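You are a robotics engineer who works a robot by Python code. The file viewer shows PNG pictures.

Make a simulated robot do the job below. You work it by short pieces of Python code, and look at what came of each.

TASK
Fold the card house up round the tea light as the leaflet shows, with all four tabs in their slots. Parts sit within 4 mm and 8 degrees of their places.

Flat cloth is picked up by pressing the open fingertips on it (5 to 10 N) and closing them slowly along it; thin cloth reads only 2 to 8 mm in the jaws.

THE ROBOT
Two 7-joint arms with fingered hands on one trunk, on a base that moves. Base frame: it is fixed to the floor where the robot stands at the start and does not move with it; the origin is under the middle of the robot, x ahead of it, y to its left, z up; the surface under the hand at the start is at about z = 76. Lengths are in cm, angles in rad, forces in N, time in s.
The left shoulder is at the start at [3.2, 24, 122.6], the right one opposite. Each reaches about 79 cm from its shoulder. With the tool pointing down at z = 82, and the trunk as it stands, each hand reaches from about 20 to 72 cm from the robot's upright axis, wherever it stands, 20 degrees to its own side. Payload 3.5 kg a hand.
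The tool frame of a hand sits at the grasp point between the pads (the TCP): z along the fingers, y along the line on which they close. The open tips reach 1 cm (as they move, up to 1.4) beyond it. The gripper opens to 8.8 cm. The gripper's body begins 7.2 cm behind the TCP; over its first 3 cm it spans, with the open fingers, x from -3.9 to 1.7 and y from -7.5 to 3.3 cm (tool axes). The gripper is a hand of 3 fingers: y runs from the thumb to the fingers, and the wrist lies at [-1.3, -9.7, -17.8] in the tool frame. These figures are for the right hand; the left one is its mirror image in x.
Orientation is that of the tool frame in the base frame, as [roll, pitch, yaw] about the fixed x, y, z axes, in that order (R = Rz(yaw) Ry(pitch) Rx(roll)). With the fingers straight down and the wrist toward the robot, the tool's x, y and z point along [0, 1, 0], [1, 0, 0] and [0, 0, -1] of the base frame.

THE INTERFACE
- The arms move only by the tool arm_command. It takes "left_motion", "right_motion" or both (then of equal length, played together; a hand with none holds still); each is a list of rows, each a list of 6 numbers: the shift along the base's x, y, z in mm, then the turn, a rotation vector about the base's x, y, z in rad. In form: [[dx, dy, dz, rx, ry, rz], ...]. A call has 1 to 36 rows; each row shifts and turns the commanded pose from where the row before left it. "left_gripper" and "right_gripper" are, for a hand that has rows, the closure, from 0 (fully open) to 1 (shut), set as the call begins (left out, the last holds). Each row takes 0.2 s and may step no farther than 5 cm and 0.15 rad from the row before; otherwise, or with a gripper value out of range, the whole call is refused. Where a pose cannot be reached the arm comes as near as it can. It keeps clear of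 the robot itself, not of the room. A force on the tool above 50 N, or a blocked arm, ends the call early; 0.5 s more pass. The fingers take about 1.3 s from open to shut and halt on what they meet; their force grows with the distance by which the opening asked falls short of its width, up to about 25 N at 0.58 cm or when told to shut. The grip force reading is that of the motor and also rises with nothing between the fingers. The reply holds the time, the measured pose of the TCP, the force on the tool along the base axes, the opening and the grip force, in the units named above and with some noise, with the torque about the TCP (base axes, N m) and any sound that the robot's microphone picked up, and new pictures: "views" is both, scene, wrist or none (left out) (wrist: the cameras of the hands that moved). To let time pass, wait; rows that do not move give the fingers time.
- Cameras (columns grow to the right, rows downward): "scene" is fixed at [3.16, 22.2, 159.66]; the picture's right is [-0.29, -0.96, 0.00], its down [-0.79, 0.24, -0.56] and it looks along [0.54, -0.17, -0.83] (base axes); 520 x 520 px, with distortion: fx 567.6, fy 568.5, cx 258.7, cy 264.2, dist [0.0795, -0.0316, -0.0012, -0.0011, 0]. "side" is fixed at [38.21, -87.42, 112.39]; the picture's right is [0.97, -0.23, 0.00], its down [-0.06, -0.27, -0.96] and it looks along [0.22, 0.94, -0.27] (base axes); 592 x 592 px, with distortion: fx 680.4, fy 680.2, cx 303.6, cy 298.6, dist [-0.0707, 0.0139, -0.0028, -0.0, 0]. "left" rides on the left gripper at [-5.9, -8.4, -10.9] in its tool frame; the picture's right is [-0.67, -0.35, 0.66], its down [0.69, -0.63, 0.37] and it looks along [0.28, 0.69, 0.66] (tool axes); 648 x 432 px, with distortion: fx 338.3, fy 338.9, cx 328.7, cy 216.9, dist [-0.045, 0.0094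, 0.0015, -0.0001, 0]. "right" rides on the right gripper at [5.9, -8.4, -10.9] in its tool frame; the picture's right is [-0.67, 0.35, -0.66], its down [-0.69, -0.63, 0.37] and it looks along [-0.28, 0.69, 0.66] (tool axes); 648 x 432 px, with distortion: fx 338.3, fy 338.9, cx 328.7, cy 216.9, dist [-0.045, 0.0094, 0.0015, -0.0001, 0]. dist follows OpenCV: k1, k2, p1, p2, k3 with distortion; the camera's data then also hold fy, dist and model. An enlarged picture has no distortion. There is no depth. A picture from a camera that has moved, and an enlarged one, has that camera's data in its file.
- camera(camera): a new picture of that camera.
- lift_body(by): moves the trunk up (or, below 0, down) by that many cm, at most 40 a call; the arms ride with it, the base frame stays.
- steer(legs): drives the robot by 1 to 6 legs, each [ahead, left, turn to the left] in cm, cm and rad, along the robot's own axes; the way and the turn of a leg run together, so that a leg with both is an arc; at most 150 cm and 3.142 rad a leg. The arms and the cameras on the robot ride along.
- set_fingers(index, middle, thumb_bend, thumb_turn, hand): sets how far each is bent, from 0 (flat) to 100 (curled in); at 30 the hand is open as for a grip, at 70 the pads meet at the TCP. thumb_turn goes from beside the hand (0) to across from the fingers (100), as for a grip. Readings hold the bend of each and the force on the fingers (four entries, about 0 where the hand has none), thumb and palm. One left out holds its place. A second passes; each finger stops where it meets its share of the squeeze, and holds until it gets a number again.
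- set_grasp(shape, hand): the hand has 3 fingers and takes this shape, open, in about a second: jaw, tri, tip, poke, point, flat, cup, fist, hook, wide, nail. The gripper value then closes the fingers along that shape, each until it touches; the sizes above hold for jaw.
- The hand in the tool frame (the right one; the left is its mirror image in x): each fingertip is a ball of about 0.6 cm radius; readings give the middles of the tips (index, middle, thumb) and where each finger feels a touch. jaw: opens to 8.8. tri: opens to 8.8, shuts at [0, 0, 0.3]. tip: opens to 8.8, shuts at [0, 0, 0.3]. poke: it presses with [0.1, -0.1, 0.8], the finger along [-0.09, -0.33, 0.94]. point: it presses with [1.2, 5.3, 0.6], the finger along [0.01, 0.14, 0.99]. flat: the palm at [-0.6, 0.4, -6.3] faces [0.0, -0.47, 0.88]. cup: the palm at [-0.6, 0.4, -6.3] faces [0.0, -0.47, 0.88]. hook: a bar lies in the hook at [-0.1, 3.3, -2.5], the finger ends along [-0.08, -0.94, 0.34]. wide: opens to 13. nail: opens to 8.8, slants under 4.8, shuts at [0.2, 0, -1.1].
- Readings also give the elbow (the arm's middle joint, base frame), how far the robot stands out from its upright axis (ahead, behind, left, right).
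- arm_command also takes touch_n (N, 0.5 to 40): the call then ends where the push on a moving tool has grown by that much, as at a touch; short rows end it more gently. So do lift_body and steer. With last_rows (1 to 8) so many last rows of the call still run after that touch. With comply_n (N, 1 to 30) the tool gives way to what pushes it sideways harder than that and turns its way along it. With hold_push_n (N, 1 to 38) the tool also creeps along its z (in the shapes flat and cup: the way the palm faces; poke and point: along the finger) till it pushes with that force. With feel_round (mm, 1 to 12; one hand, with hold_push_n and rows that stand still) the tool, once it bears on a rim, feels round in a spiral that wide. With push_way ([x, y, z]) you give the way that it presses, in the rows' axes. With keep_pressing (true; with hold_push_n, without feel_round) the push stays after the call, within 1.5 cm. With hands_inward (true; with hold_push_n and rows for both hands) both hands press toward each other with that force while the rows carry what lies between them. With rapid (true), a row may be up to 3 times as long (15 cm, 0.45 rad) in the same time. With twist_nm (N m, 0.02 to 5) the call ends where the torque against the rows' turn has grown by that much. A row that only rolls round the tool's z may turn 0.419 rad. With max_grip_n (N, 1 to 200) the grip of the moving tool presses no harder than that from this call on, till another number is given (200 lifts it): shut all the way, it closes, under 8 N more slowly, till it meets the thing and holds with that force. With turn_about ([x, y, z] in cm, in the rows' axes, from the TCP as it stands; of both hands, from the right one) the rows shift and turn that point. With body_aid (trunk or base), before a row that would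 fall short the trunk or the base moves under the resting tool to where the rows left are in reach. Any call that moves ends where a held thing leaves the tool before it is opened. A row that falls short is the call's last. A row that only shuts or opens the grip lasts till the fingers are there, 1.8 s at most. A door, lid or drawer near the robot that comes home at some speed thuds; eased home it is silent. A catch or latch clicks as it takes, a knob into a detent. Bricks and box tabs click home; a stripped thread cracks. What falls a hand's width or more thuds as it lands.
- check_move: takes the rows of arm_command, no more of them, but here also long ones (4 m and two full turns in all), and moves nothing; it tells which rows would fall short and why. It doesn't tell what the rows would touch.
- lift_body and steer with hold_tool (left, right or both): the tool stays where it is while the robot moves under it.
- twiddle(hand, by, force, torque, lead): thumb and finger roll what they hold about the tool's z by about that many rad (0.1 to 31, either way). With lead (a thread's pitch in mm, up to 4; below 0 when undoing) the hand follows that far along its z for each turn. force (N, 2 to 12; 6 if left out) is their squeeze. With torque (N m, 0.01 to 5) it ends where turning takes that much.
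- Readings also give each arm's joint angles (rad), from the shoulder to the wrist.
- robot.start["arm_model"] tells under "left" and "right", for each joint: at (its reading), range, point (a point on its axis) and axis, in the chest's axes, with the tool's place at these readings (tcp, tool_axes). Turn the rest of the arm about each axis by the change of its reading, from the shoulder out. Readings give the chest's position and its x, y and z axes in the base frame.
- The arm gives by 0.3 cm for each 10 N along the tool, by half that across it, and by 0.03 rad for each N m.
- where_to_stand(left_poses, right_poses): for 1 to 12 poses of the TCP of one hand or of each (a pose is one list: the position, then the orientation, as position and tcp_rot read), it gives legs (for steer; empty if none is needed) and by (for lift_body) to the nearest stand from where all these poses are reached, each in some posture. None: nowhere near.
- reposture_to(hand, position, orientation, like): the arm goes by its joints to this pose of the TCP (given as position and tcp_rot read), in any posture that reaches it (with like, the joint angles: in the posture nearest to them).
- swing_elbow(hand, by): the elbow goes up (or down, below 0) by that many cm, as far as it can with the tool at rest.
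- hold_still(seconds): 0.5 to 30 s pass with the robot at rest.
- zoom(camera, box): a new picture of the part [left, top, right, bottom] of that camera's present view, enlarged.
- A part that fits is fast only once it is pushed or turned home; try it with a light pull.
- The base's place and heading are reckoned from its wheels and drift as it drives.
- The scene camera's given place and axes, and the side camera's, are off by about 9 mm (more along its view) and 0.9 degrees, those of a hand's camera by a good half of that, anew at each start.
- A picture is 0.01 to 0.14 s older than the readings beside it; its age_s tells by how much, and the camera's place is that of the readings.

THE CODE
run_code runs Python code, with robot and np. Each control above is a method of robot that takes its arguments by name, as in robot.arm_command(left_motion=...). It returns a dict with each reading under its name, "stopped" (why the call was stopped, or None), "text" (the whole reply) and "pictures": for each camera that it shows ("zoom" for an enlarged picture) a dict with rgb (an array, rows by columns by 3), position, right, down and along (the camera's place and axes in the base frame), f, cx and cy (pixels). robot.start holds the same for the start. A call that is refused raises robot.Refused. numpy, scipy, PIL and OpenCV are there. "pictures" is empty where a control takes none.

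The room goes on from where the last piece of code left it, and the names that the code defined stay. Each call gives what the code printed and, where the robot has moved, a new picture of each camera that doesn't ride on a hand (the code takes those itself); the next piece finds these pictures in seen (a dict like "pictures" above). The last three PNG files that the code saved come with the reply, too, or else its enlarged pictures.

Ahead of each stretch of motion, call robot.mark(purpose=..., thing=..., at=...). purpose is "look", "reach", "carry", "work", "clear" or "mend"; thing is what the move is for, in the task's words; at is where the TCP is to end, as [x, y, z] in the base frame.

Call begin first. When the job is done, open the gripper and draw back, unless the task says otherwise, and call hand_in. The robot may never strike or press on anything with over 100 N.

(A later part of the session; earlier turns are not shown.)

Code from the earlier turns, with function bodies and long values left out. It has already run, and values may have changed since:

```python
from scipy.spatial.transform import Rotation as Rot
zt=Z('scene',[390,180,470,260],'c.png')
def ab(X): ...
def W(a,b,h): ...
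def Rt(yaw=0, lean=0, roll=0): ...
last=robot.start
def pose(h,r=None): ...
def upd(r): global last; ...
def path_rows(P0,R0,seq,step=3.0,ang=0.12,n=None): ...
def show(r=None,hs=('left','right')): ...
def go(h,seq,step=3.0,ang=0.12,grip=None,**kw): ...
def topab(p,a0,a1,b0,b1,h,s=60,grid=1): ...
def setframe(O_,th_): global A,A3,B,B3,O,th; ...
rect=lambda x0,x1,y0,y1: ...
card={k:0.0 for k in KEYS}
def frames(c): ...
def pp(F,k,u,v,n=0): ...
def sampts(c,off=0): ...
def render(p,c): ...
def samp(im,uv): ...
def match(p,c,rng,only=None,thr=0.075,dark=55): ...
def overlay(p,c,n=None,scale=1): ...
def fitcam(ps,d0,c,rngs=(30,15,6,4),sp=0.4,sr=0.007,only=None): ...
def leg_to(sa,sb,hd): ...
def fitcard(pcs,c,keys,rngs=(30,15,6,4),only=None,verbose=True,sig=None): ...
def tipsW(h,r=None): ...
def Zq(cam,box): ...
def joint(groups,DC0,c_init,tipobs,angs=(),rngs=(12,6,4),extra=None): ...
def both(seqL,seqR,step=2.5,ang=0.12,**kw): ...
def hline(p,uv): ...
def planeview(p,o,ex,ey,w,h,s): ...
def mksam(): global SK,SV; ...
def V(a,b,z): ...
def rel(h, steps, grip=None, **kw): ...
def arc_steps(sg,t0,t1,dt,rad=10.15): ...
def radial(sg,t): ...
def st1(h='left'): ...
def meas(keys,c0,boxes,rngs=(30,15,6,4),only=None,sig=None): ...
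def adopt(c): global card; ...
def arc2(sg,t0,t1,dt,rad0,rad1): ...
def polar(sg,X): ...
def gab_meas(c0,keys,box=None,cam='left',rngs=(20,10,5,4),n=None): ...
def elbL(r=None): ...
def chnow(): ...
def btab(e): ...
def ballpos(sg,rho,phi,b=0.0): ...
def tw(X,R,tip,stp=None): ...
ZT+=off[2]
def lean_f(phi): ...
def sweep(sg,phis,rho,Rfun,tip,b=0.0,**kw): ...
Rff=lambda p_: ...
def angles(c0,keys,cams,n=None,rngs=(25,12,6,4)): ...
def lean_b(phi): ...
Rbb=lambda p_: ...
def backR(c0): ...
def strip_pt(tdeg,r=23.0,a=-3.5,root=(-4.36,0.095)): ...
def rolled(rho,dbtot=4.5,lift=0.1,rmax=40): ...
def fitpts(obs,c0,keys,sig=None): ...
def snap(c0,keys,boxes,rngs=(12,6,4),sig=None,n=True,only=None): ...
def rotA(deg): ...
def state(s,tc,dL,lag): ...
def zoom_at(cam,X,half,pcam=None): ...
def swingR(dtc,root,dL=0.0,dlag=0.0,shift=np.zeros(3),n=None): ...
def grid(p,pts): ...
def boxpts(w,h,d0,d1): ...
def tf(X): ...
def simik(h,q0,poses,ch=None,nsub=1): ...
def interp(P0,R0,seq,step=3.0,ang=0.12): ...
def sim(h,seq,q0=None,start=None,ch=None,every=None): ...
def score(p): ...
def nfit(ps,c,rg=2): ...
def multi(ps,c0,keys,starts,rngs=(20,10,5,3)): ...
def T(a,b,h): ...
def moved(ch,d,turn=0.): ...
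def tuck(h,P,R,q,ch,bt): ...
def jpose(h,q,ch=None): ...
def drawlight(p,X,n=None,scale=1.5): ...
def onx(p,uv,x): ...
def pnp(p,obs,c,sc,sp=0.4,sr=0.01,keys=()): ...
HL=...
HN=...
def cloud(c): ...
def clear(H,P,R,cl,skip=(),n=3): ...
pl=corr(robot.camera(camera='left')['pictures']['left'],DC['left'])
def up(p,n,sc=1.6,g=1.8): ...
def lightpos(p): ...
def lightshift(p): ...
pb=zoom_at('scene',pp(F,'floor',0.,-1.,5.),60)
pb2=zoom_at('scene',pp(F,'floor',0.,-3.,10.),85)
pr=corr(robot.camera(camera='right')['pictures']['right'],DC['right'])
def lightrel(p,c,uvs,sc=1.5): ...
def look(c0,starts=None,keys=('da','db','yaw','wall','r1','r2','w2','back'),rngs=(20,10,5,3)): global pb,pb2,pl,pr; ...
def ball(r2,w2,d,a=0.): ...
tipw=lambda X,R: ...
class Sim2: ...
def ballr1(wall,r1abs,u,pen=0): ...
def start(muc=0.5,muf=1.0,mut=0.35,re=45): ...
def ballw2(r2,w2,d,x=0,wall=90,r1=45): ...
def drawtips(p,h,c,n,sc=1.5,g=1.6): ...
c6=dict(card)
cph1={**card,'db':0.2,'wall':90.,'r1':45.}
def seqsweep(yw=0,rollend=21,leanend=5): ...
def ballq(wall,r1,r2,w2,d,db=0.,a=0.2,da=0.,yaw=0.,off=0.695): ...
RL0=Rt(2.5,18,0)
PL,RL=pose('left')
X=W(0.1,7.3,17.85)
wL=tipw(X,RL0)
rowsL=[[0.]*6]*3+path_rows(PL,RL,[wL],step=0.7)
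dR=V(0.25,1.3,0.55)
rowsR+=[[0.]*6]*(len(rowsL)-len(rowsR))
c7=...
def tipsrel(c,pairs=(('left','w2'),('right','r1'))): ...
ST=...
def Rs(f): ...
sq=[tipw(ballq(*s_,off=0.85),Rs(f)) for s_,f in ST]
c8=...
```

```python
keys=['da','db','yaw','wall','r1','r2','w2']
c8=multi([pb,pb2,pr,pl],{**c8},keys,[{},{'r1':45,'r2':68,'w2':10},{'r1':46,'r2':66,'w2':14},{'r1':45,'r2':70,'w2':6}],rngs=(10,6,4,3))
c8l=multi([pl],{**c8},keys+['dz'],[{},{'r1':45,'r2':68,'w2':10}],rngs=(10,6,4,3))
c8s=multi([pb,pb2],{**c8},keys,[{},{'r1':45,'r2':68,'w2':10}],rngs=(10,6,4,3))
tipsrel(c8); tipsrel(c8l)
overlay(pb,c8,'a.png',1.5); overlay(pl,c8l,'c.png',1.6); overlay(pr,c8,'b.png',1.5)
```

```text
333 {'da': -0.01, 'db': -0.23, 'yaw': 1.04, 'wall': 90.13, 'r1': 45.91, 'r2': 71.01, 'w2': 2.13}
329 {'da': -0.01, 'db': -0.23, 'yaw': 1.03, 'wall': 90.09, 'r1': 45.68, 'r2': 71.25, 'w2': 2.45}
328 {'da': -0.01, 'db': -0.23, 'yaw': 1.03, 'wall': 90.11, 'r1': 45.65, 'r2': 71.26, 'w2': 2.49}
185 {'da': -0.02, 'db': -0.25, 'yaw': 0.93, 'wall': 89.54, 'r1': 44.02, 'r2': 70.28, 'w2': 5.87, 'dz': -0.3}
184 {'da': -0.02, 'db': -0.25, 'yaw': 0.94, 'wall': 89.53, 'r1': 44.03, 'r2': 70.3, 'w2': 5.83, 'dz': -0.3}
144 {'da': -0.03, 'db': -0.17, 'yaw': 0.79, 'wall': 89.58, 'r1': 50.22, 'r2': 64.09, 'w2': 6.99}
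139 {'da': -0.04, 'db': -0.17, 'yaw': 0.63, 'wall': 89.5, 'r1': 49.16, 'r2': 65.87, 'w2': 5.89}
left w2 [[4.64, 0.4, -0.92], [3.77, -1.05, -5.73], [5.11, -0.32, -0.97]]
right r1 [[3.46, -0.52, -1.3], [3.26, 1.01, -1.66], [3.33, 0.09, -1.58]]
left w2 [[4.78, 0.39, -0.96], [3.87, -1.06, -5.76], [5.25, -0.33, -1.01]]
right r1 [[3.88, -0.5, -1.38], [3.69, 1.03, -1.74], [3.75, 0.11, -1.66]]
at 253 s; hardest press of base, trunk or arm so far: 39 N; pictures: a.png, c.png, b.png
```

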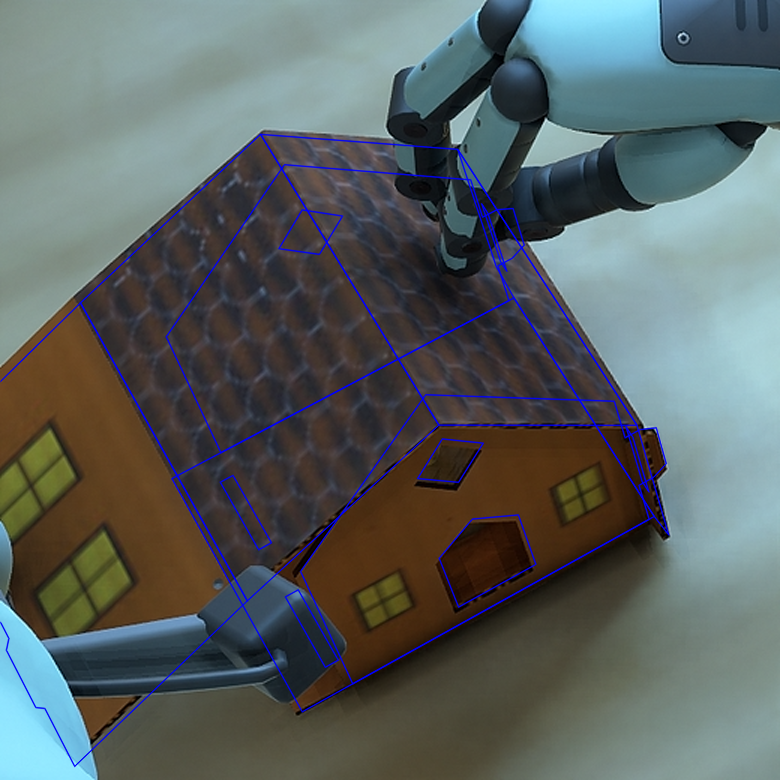

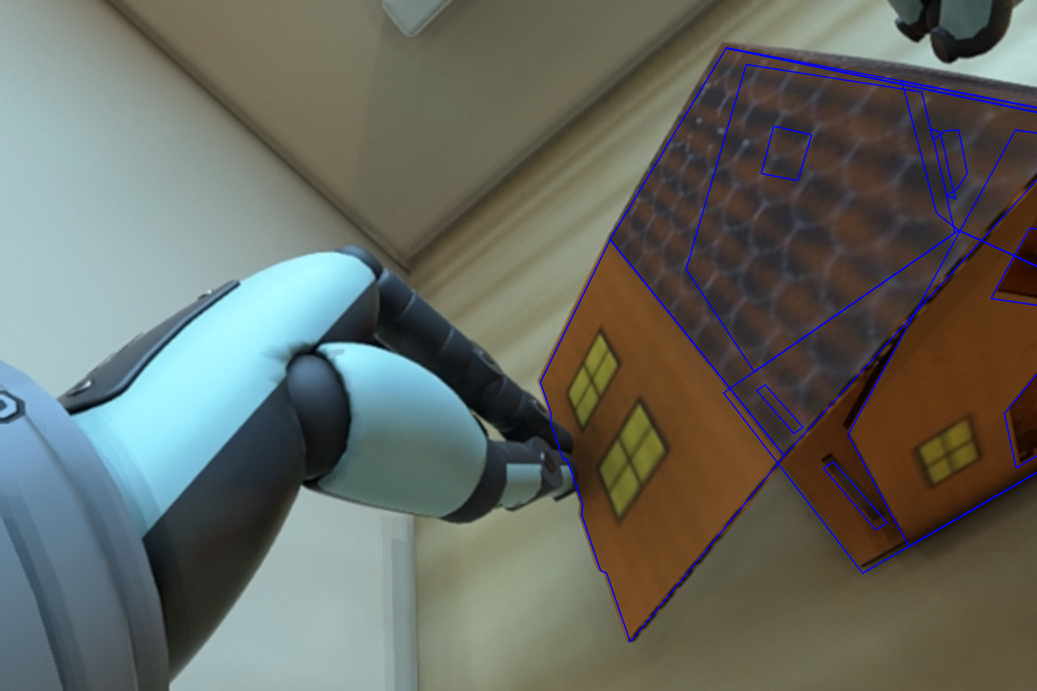

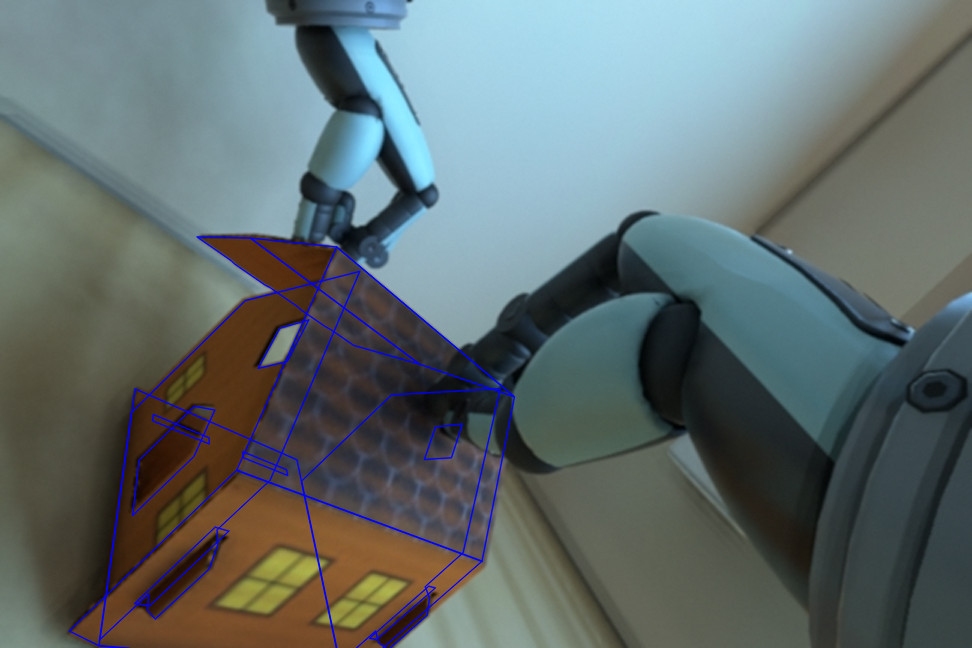

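```python
robot.mark(purpose='work',thing='first roof half (steady it)',at=[float(v) for v in pose('right')[0]+V(0,0.1,-0.6)])
r=rel('right',[(0,0.14,-0.9,6)],touch_n=2.0); show(hs=('right',))
kw=dict(db=-0.2,yaw=0.8,off=0.9)
ST=[((90,45,80,5,4.65),0.72),((90,45,89,7,4.6),0.92),((90,45,90,14,4.6),1.0)]
sq=[tipw(ballq(*s_,**kw),Rs(f)) for s_,f in ST]
sim('left',sq)
robot.mark(purpose='work',thing='second roof half',at=[float(v) for v in sq[-1][0]])
r=go('left',sq,step=0.8,ang=0.04); r=upd(robot.hold_still(seconds=2)); show()
c9=look({**c8,'wall':90,'r1':45,'r2':89,'w2':14},starts=[{},{'r2':85,'w2':20},{'r2':90,'w2':10}],keys=('da','db','yaw','wall','r1','r2','w2')); tipsrel(c9)
c9l=multi([pl],{**c9},keys+['dz'],[{},{'dz':-0.3}],rngs=(10,6,4,3)); overlay(pl,c9l,'c.png',1.6); tipsrel(c9l)
```

```text
t 254.3 stopped: stopped in row 3 (right hand): the force on the tool changed by as much as was asked; the commanded pose now lies on the row's line, as far along as the tool got []
  right tcp [ 0.18 -3.07  9.61] F(a,b,z) [0. 0. 1.] open 0.0 ff [0.1, 0.0, 0.0, 0.0, 0.0, 0.0] elbow [-20.26 -44.52 102.44] q [ 0.88 -0.17 -1.14  0.82 -2.73 -0.05 -2.85]
    tips [[-0.31, -2.8, 9.39], [1.23, -3.17, 9.51], [0.31, -3.08, 9.49]] bend [72.0, 71.0, 70.0, 100.0]
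  tcp [-0.1  9.3  5. ] q [ 0.02  0.35  0.39  1.63  1.16 -1.19  0.01] elbow_t [-38.8   4.   18.9] wrist_t [-12.1  14.4  20.1] err 0.0
  tcp [-0.   8.2  3.5] q [ 0.04  0.35  0.37  1.56  1.21 -1.21  0.02] elbow_t [-38.1   3.9  18.9] wrist_t [-11.4  14.4  18.7] err 0.0
  tcp [-0.   7.7  2.9] q [ 0.05  0.35  0.37  1.53  1.23 -1.22  0.03] elbow_t [-37.8   3.8  18.8] wrist_t [-11.1  14.4  18.2] err 0.0
t 258.6 stopped: None []
  left tcp [-0.01  7.86  2.82] F(a,b,z) [-0.7  0.7 -0.1] open 0.01 ff [0.1, 0.1, 0.0, 0.1, 0.1, 0.0] elbow [-38.59   4.05  94.76] q [ 0.03  0.36  0.37  1.55  1.24 -1.21  0.03]
    tips [[0.16, 7.62, 2.68], [-0.74, 9.91, 6.31], [-0.52, 8.04, 2.39]] bend [70.0, 93.0, 70.0, 100.0]
  right tcp [ 0.17 -3.09  9.62] F(a,b,z) [-0.3  0.6  0.5] open 0.0 ff [0.1, 0.0, 0.1, 0.0, 0.0, 0.0] elbow [-20.26 -44.52 102.44] q [ 0.88 -0.17 -1.14  0.82 -2.73 -0.05 -2.85]
    tips [[-0.32, -2.82, 9.4], [1.21, -3.19, 9.52], [0.3, -3.1, 9.5]] bend [72.0, 71.0, 70.0, 100.0]
258 {'da': 0.04, 'db': -0.34, 'yaw': 0.41, 'wall': 89.6, 'r1': 45.87, 'r2': 90.0, 'w2': 5.88}
257 {'da': 0.04, 'db': -0.34, 'yaw': 0.41, 'wall': 89.6, 'r1': 45.87, 'r2': 90.0, 'w2': 5.88}
257 {'da': 0.04, 'db': -0.35, 'yaw': 0.4, 'wall': 89.73, 'r1': 45.73, 'r2': 90.04, 'w2': 5.86}
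left w2 [[4.95, 0.18, -0.65], [3.55, -0.71, -4.7], [5.44, -0.5, -0.8]]
right r1 [[3.6, -0.38, -0.92], [3.42, 1.15, -1.27], [3.47, 0.24, -1.19]]
81 {'da': 0.24, 'db': 0.93, 'yaw': 0.39, 'wall': 89.06, 'r1': 31.76, 'r2': 104.26, 'w2': 6.56, 'dz': -1.2}
55 {'da': -0.02, 'db': 0.37, 'yaw': 0.56, 'wall': 89.17, 'r1': 37.11, 'r2': 98.64, 'w2': 6.64, 'dz': -0.65}
left w2 [[4.7, -0.03, -0.87], [3.28, -0.92, -4.91], [5.19, -0.7, -1.02]]
right r1 [[4.23, -0.59, -1.69], [4.14, 0.95, -2.08], [4.17, 0.03, -1.99]]
at 259 s; hardest press of base, trunk or arm so far: 39 N; pictures: scene, side, a.png, b.png, c.png
```

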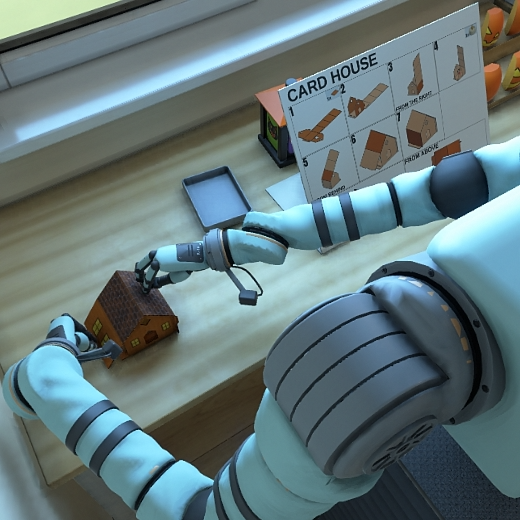

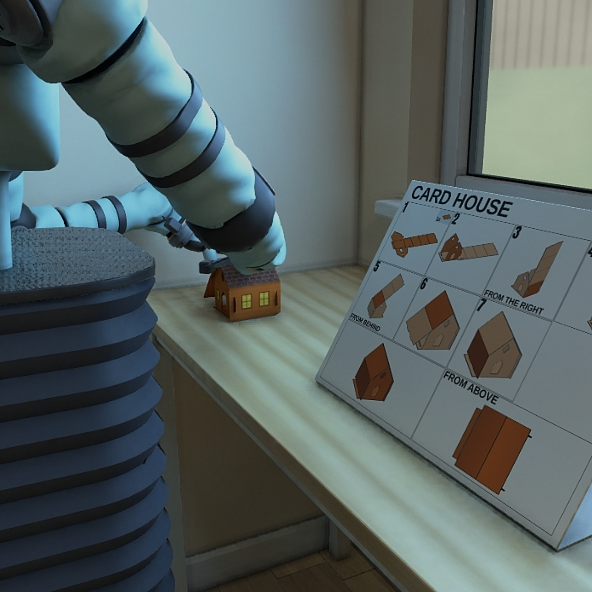

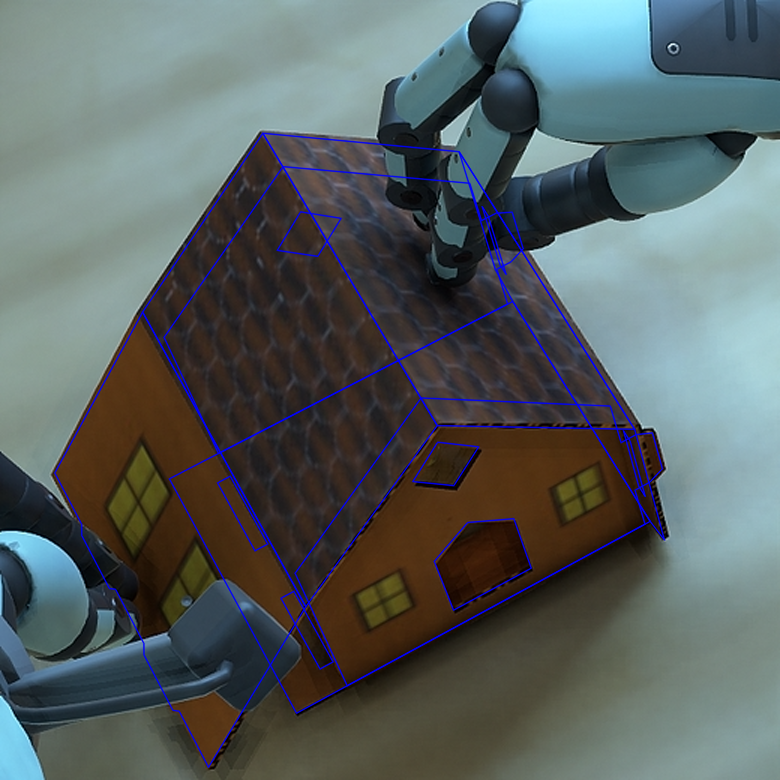

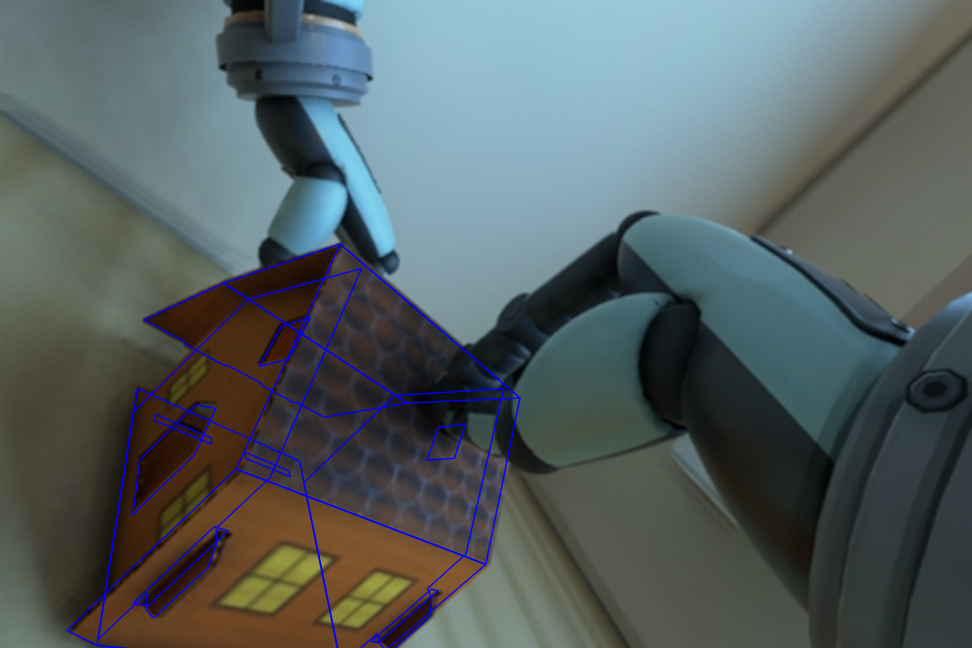

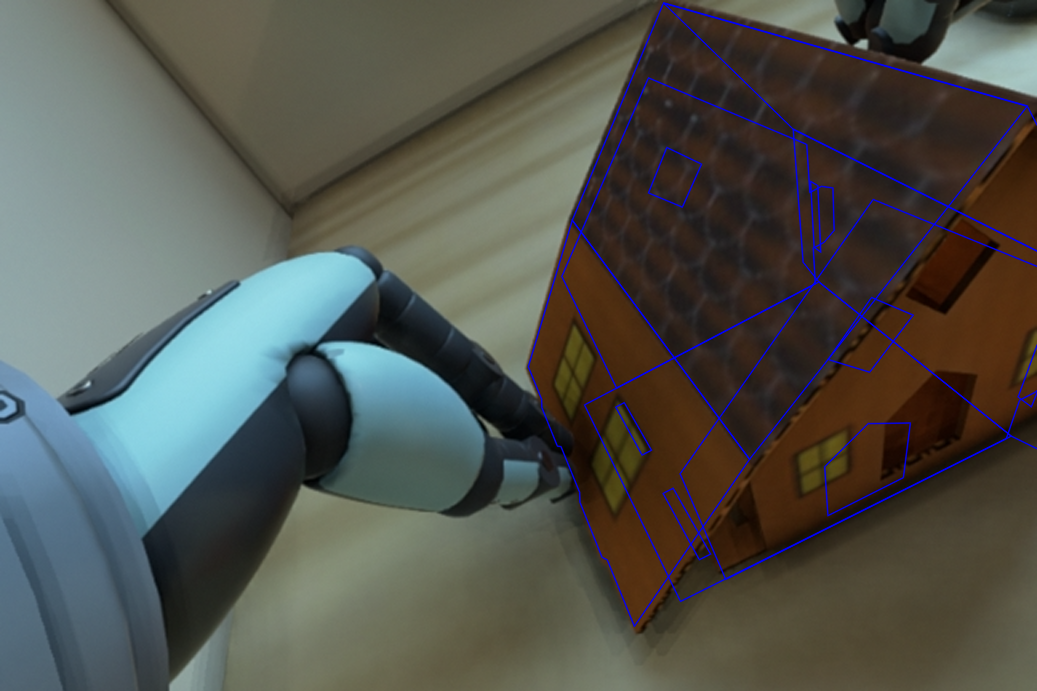

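```python
def itipW(h='left'):
    P,R=pose(h); return np.array(last[h+'_fingertips'])[0]@R.T+P
PL,RL=pose('left'); I0=itipW(); iL=np.array(last['left_fingertips'])[0]
Rm=Rot.from_rotvec(Rot.from_matrix(Rt(3.5,5,22)@Rt(3.5,5,21).T).as_rotvec()).as_matrix()
seq=[(I0+V(0.05,-0.6,-0.38)-(Rm@RL)@iL,Rm@RL),(I0+V(0.1,-1.26,-0.64)-(Rm@Rm@RL)@iL,Rm@Rm@RL)]
rowsL=path_rows(PL,RL,seq,step=0.4)
rowsR=[[float(v) for v in np.r_[V(0,0.02,-0.15)*10,0,0,0]]]+[[0.]*6]*(len(rowsL)-1)
robot.mark(purpose='work',thing='last wall',at=[float(v) for v in seq[-1][0]])
upd(robot.arm_command(left_motion=rowsL,right_motion=rowsR)); show()
c10=look({**c9,'r2':88,'w2':26},starts=[{},{'r2':90,'w2':22},{'r2':86,'w2':30}],keys=('da','db','yaw','wall','r1','r2','w2')); tipsrel(c10)
Fk=frames(c10)
zl=zoom_at('left',pp(Fk,'floor',-3.5,5.5,1.0),60); zs=zoom_at('side',pp(Fk,'floor',-3.,4.5,3.0),50)
up(zl,'c.png',1.5,2.2); up(zs,'b.png',1.3,2.0)
```

```text
t 260.4 stopped: None []
  left tcp [0.13 6.5  2.37] F(a,b,z) [-0.1  0.3  0.5] open 0.01 ff [0.0, 0.0, 0.0, 0.0, 0.0, 0.1] elbow [-38.23   3.43  94.43] q [ 0.04  0.34  0.35  1.53  1.24 -1.2   0.03]
    tips [[0.43, 6.24, 2.22], [-0.6, 8.65, 5.8], [-0.33, 6.63, 1.92]] bend [70.0, 93.0, 70.0, 100.0]
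  right tcp [ 0.13 -3.07  9.58] F(a,b,z) [ 0.5 -1.4  3.7] open 0.0 ff [0.0, 0.0, 0.1, 0.0, 0.1, 0.0] elbow [-20.05 -44.54 102.68] q [ 0.88 -0.18 -1.15  0.81 -2.72 -0.05 -2.85]
    tips [[-0.36, -2.8, 9.36], [1.18, -3.17, 9.48], [0.26, -3.08, 9.46]] bend [72.0, 71.0, 70.0, 100.0]
251 {'da': -0.04, 'db': -0.29, 'yaw': 0.59, 'wall': 89.88, 'r1': 50.79, 'r2': 85.14, 'w2': 27.23}
250 {'da': -0.04, 'db': -0.27, 'yaw': 0.61, 'wall': 89.63, 'r1': 51.02, 'r2': 85.13, 'w2': 27.24}
249 {'da': -0.04, 'db': -0.27, 'yaw': 0.61, 'wall': 89.64, 'r1': 51.02, 'r2': 85.13, 'w2': 27.25}
left w2 [[3.85, 0.54, -0.69], [1.14, -0.47, -4.04], [4.25, -0.22, -0.98]]
right r1 [[3.43, -0.35, -1.25], [3.21, 1.19, -1.58], [3.28, 0.27, -1.51]]
at 261 s; hardest press of base, trunk or arm so far: 39 N; pictures: scene, side, a.png, c.png, b.png
```

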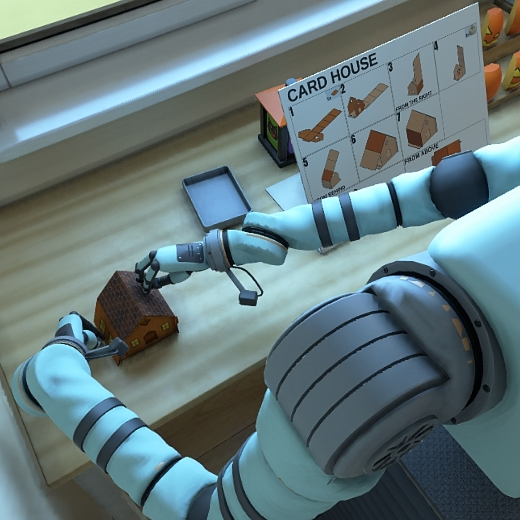

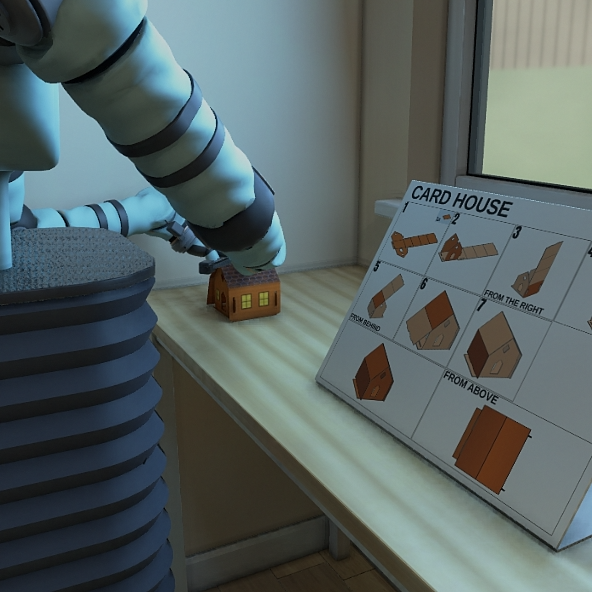

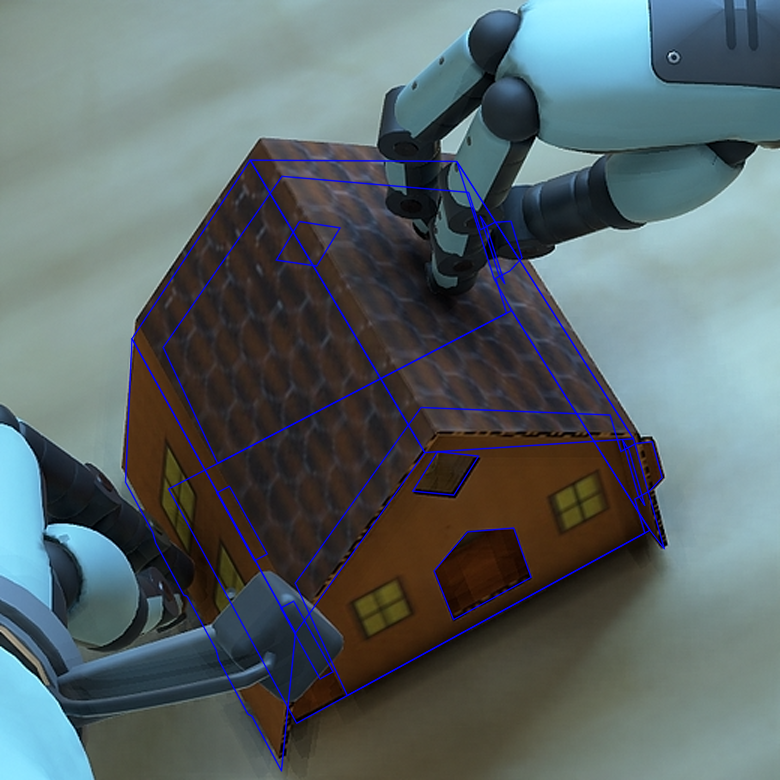

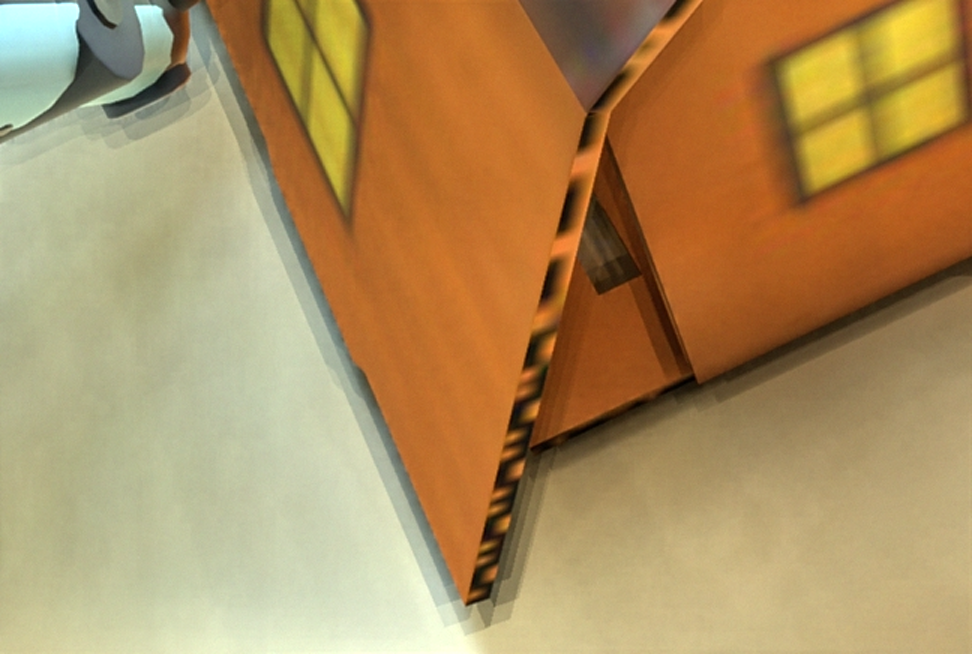

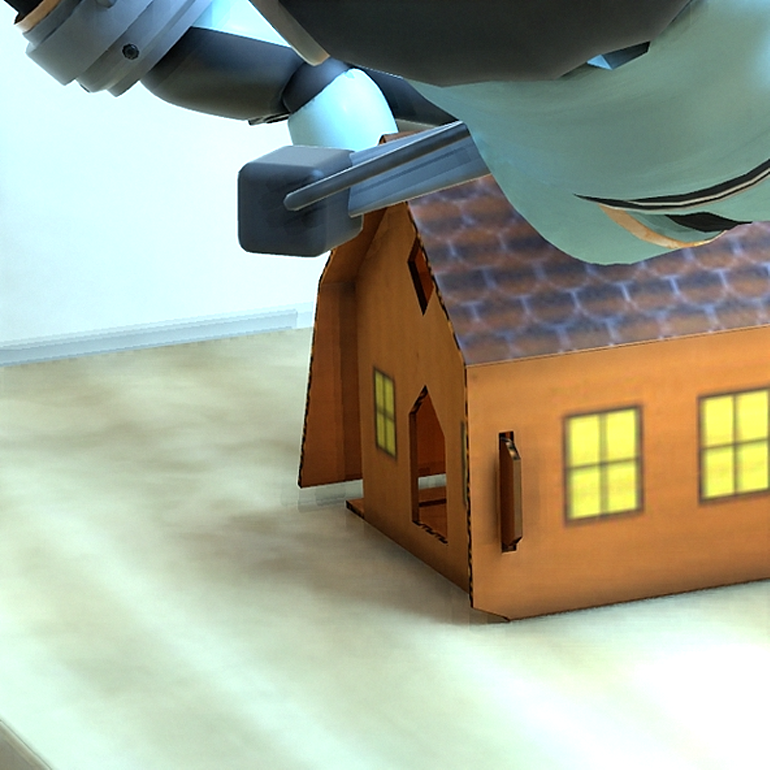

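```python
def ray(p,u,v,sc):
    u=(u+.5)/sc-.5; v=(v+.5)/sc-.5
    d=np.asarray(p['along'])+np.asarray(p['right'])*(u-p['cx'])/p['f']+np.asarray(p['down'])*(v-p['cy'])/p['f']; return np.asarray(p['position'],float),d/np.linalg.norm(d)
def hc(X,c):
    o,a,b,z=frames(c)['floor']; return np.array([(X-o)@a,(X-o)@b,(X-o)@z+0.095])
def ona(p,u,v,sc,a,c):
    o,d=ray(p,u,v,sc); O_,A_,_,_=frames(c)['floor']; t=(a-(o-O_)@A_)/(d@A_); return hc(o+t*d,c)
def tri2(obs,c):
    M=np.zeros((3,3)); y=np.zeros(3)
    for p,u,v,sc in obs:
        o,d=ray(p,u,v,sc); Pm=np.eye(3)-np.outer(d,d); M+=Pm; y+=Pm@o
    return hc(np.linalg.solve(M,y),c)
cc={**c10,'r1':45.3,'wall':89.8}
print('left: w2 corner',np.round(ona(zl,478,602,1.5,-4.88,cc),2),'lip top',np.round(ona(zl,533,446,1.5,-3.98,cc),2),'P3',np.round(ona(zl,596,113,1.5,-4.88,cc),2),'slot',np.round(ona(zl,598,293,1.5,-3.18,cc),2))
print('tri: w2 corner',np.round(tri2([(zl,478,602,1.5),(zs,299,486,1.3)],cc),2),'lip top',np.round(tri2([(zl,533,446,1.5),(zs,346,501,1.3)],cc),2),'P3',np.round(tri2([(zl,596,113,1.5),(zs,320,282,1.3)],cc),2))
c10=multi([pb,pb2,pr],{**cc,'r2':88,'w2':24},['da','db','yaw','r2','w2'],[{},{'r2':86,'w2':27},{'r2':84,'w2':29}],rngs=(8,5,3)); tipsrel(c10)
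Fk=frames(c10); print('tab tip',np.round(hc(pp(Fk,'w2',6.08,0.,0.),c10),2),'corner',np.round(hc(pp(Fk,'w2',5.88,0.,0.),c10),2),'P3',np.round(hc(pp(Fk,'w2',0.,0.,0.),c10),2))
overlay(pb,c10,'a.png',1.5); overlay(zs,c10,'b.png',1.3); overlay(zl,c10,'c.png',1.5)
```

```text
left: w2 corner [-4.88  6.43  0.16] lip top [-3.98  5.6  -0.1 ] P3 [-4.88  4.42  5.73] slot [-3.18  4.6  -0.02]
tri: w2 corner [-4.86  6.4   0.33] lip top [-3.96  5.58  0.04] P3 [-4.87  4.41  5.88]
255 {'da': -0.04, 'db': -0.28, 'yaw': 0.59, 'r2': 90.38, 'w2': 23.37}
255 {'da': -0.03, 'db': -0.28, 'yaw': 0.58, 'r2': 90.39, 'w2': 23.35}
253 {'da': -0.03, 'db': -0.29, 'yaw': 0.6, 'r2': 90.38, 'w2': 23.37}
left w2 [[4.47, 0.53, -0.59], [2.01, -0.47, -4.13], [4.89, -0.23, -0.85]]
right r1 [[3.54, -0.35, -0.91], [3.35, 1.18, -1.26], [3.41, 0.27, -1.18]]
tab tip [-0.    6.55  0.38] corner [-0.    6.48  0.57] P3 [-0.    4.36  6.05]
at 261 s; hardest press of base, trunk or arm so far: 39 N; pictures: a.png, b.png, c.png
```

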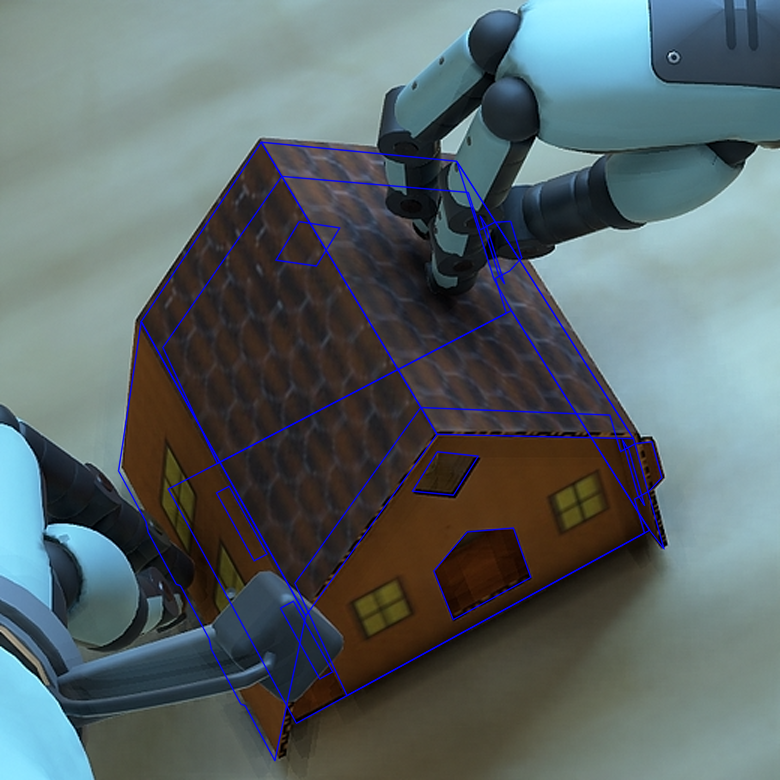

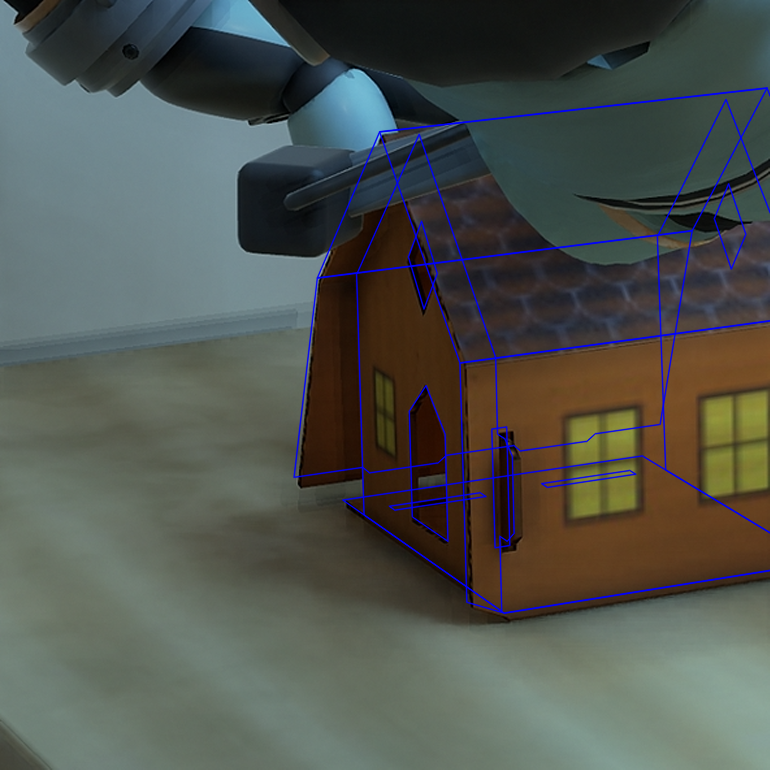

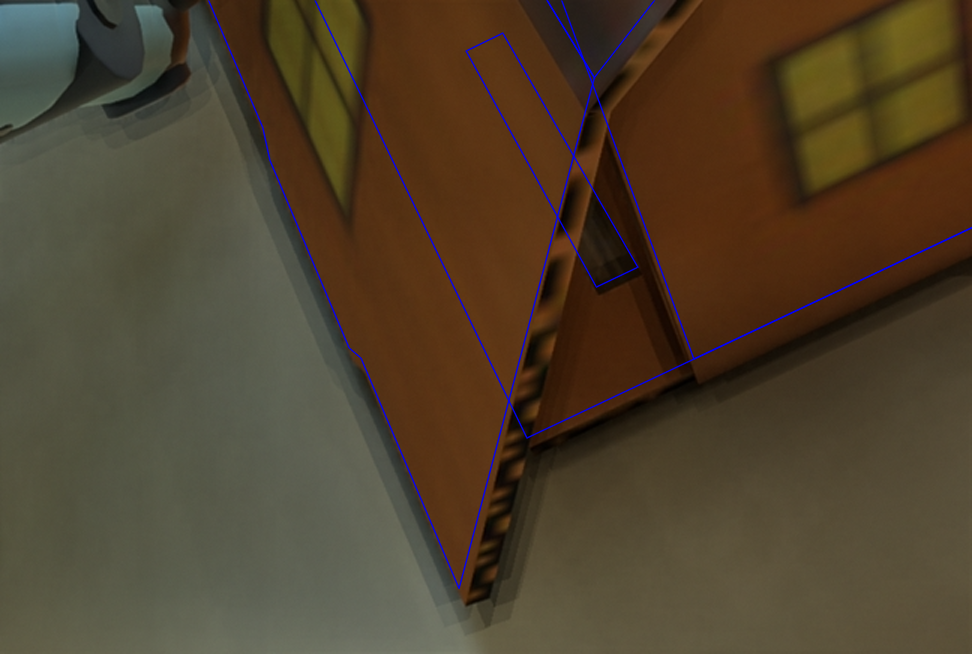

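```python
robot.mark(purpose='work',thing='last wall',at=[float(v) for v in pose('left')[0]+V(-0.1,-0.45,-0.9)])
r=rel('left',[(-0.1,-0.45,-0.9,4),(0,0,0,3)]); show()
def views(c):
    global zl,zs,zt
    Fk=frames(c); zl=zoom_at('left',pp(Fk,'floor',-3.0,5.3,1.0),75); zs=zoom_at('side',pp(Fk,'floor',-3.,3.5,2.0),32); zt=zoom_at('left',pose('left')[0]+V(-0.5,-0.5,-0.5),45)
    up(zl,'a.png',1.5,2.2); up(zs,'b.png',1.3,2.0); up(zt,'c.png',1.5,2.4)
views(c10)
```

```text
t 262.7 stopped: None []
  left tcp [-0.22  6.09  1.54] F(a,b,z) [-0.7  1.1  0.8] open 0.01 ff [0.1, 0.0, 0.0, 0.1, 0.0, 0.0] elbow [-38.57   3.    94.32] q [ 0.03  0.32  0.35  1.52  1.23 -1.18  0.01]
    tips [[-0.33, 5.75, 1.39], [-0.95, 8.4, 5.18], [-0.4, 6.5, 1.12]] bend [72.0, 95.0, 70.0, 100.0]
  right tcp [ 0.05 -3.22  9.53] F(a,b,z) [ 0.7 -1.5  3.8] open 0.0 ff [0.0, 0.0, 0.0, 0.0, 0.0, 0.0] elbow [-20.05 -44.54 102.68] q [ 0.88 -0.18 -1.15  0.81 -2.72 -0.05 -2.85]
    tips [[-0.44, -2.95, 9.31], [1.1, -3.32, 9.43], [0.18, -3.23, 9.41]] bend [72.0, 71.0, 70.0, 100.0]
at 263 s; hardest press of base, trunk or arm so far: 39 N; pictures: scene, side, a.png, b.png, c.png
```

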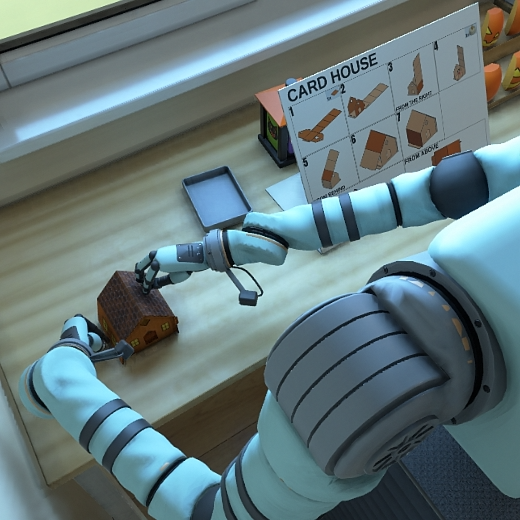

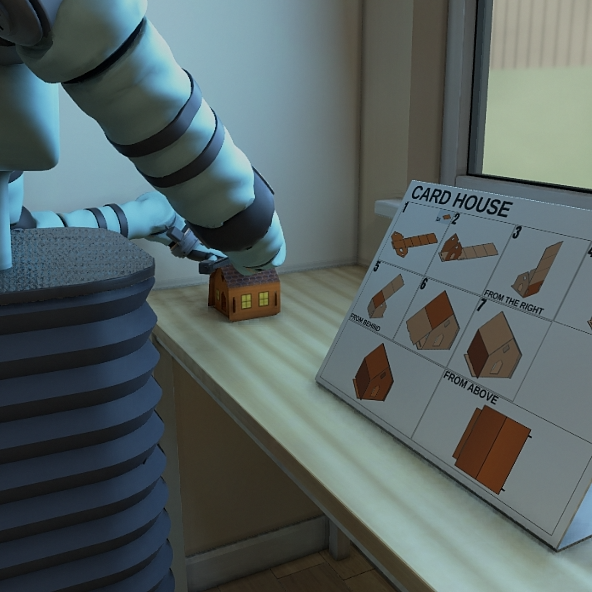

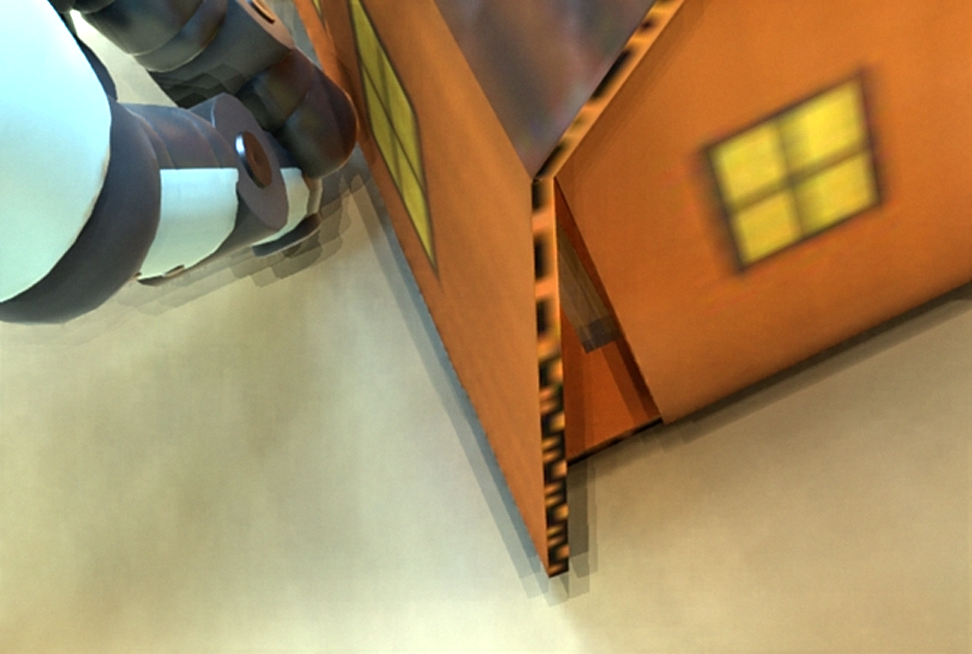

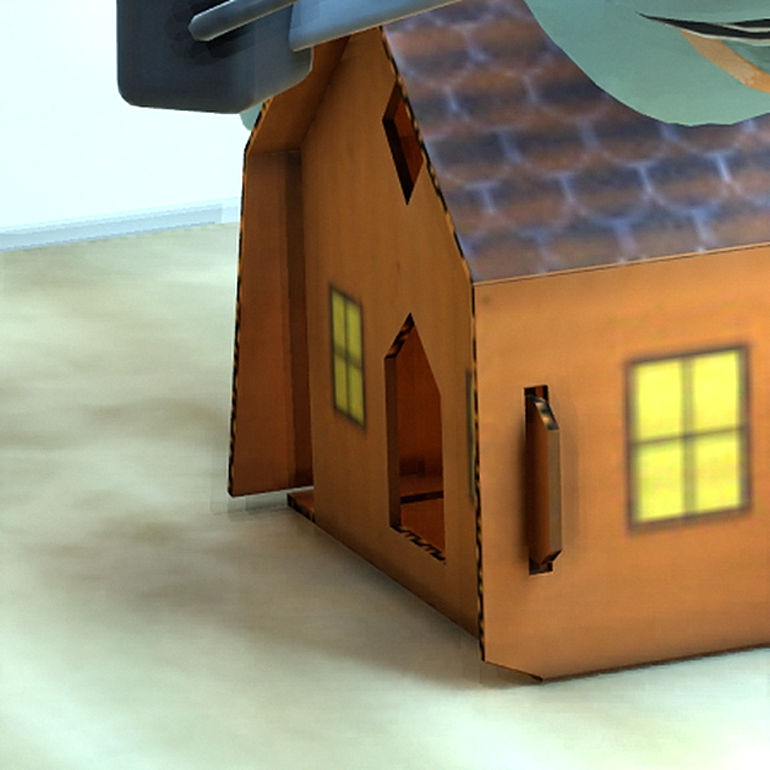

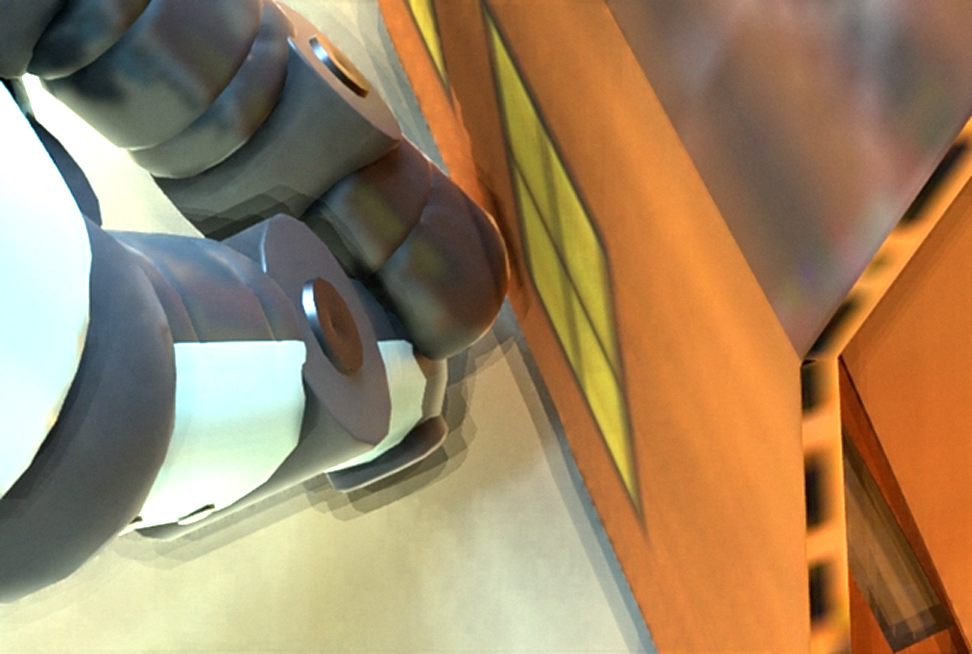

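```python
cc=c10
print('left: w2 corner',np.round(ona(zl,558,575,1.5,-4.88,cc),2),'P3',np.round(ona(zl,545,180,1.5,-4.88,cc),2),'slot',np.round(ona(zl,587,353,1.5,-3.18,cc),2),'gable foot',np.round(ona(zl,664,423,1.5,-4.07,cc),2))
print('tri: w2 corner',np.round(tri2([(zl,558,575,1.5),(zs,230,495,1.3)],cc),2),'P3',np.round(tri2([(zl,545,180,1.5),(zs,246,152,1.3)],cc),2),'gable foot',np.round(tri2([(zl,664,423,1.5),(zs,315,523,1.3)],cc),2))
print('side lip top',np.round(ona(zs,288,492,1.3,-3.98,cc),2))
c11=look({**c10,'w2':32},starts=[{},{'w2':35}],keys=('da','db','yaw','r2','w2'),rngs=(8,5,3)); tipsrel(c11)
Fk=frames(c11); print('tab tip',np.round(hc(pp(Fk,'w2',6.08,0.,0.),c11),2),'corner',np.round(hc(pp(Fk,'w2',5.88,0.,0.),c11),2),'P3',np.round(hc(pp(Fk,'w2',0.,0.,0.),c11),2))
zd=zoom_at('side',pp(Fk,'floor',-3.98,2.,1.),14); up(zd,'b.png',1.3,2.4)
```

```text
left: w2 corner [-4.88  5.67  0.22] P3 [-4.88  4.39  5.79] slot [-3.18  4.57  0.09] gable foot [-4.07  4.25  0.1 ]
tri: w2 corner [-4.83  5.67  0.15] P3 [-4.87  4.38  5.9 ] gable foot [-3.99  4.24 -0.04]
side lip top [-3.98  5.32  0.18]
269 {'da': -0.04, 'db': -0.27, 'yaw': 0.57, 'r2': 90.23, 'w2': 31.54}
269 {'da': -0.04, 'db': -0.27, 'yaw': 0.57, 'r2': 90.23, 'w2': 31.55}
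left w2 [[5.04, -0.23, -0.53], [1.96, -0.83, -3.97], [5.48, -0.3, -1.2]]
right r1 [[3.39, -0.43, -0.99], [3.2, 1.1, -1.34], [3.26, 0.19, -1.26]]
tab tip [0.   5.75 0.14] corner [0.   5.7  0.34] P3 [0.   4.37 6.06]
at 263 s; hardest press of base, trunk or arm so far: 39 N; pictures: a.png, c.png, b.png
```

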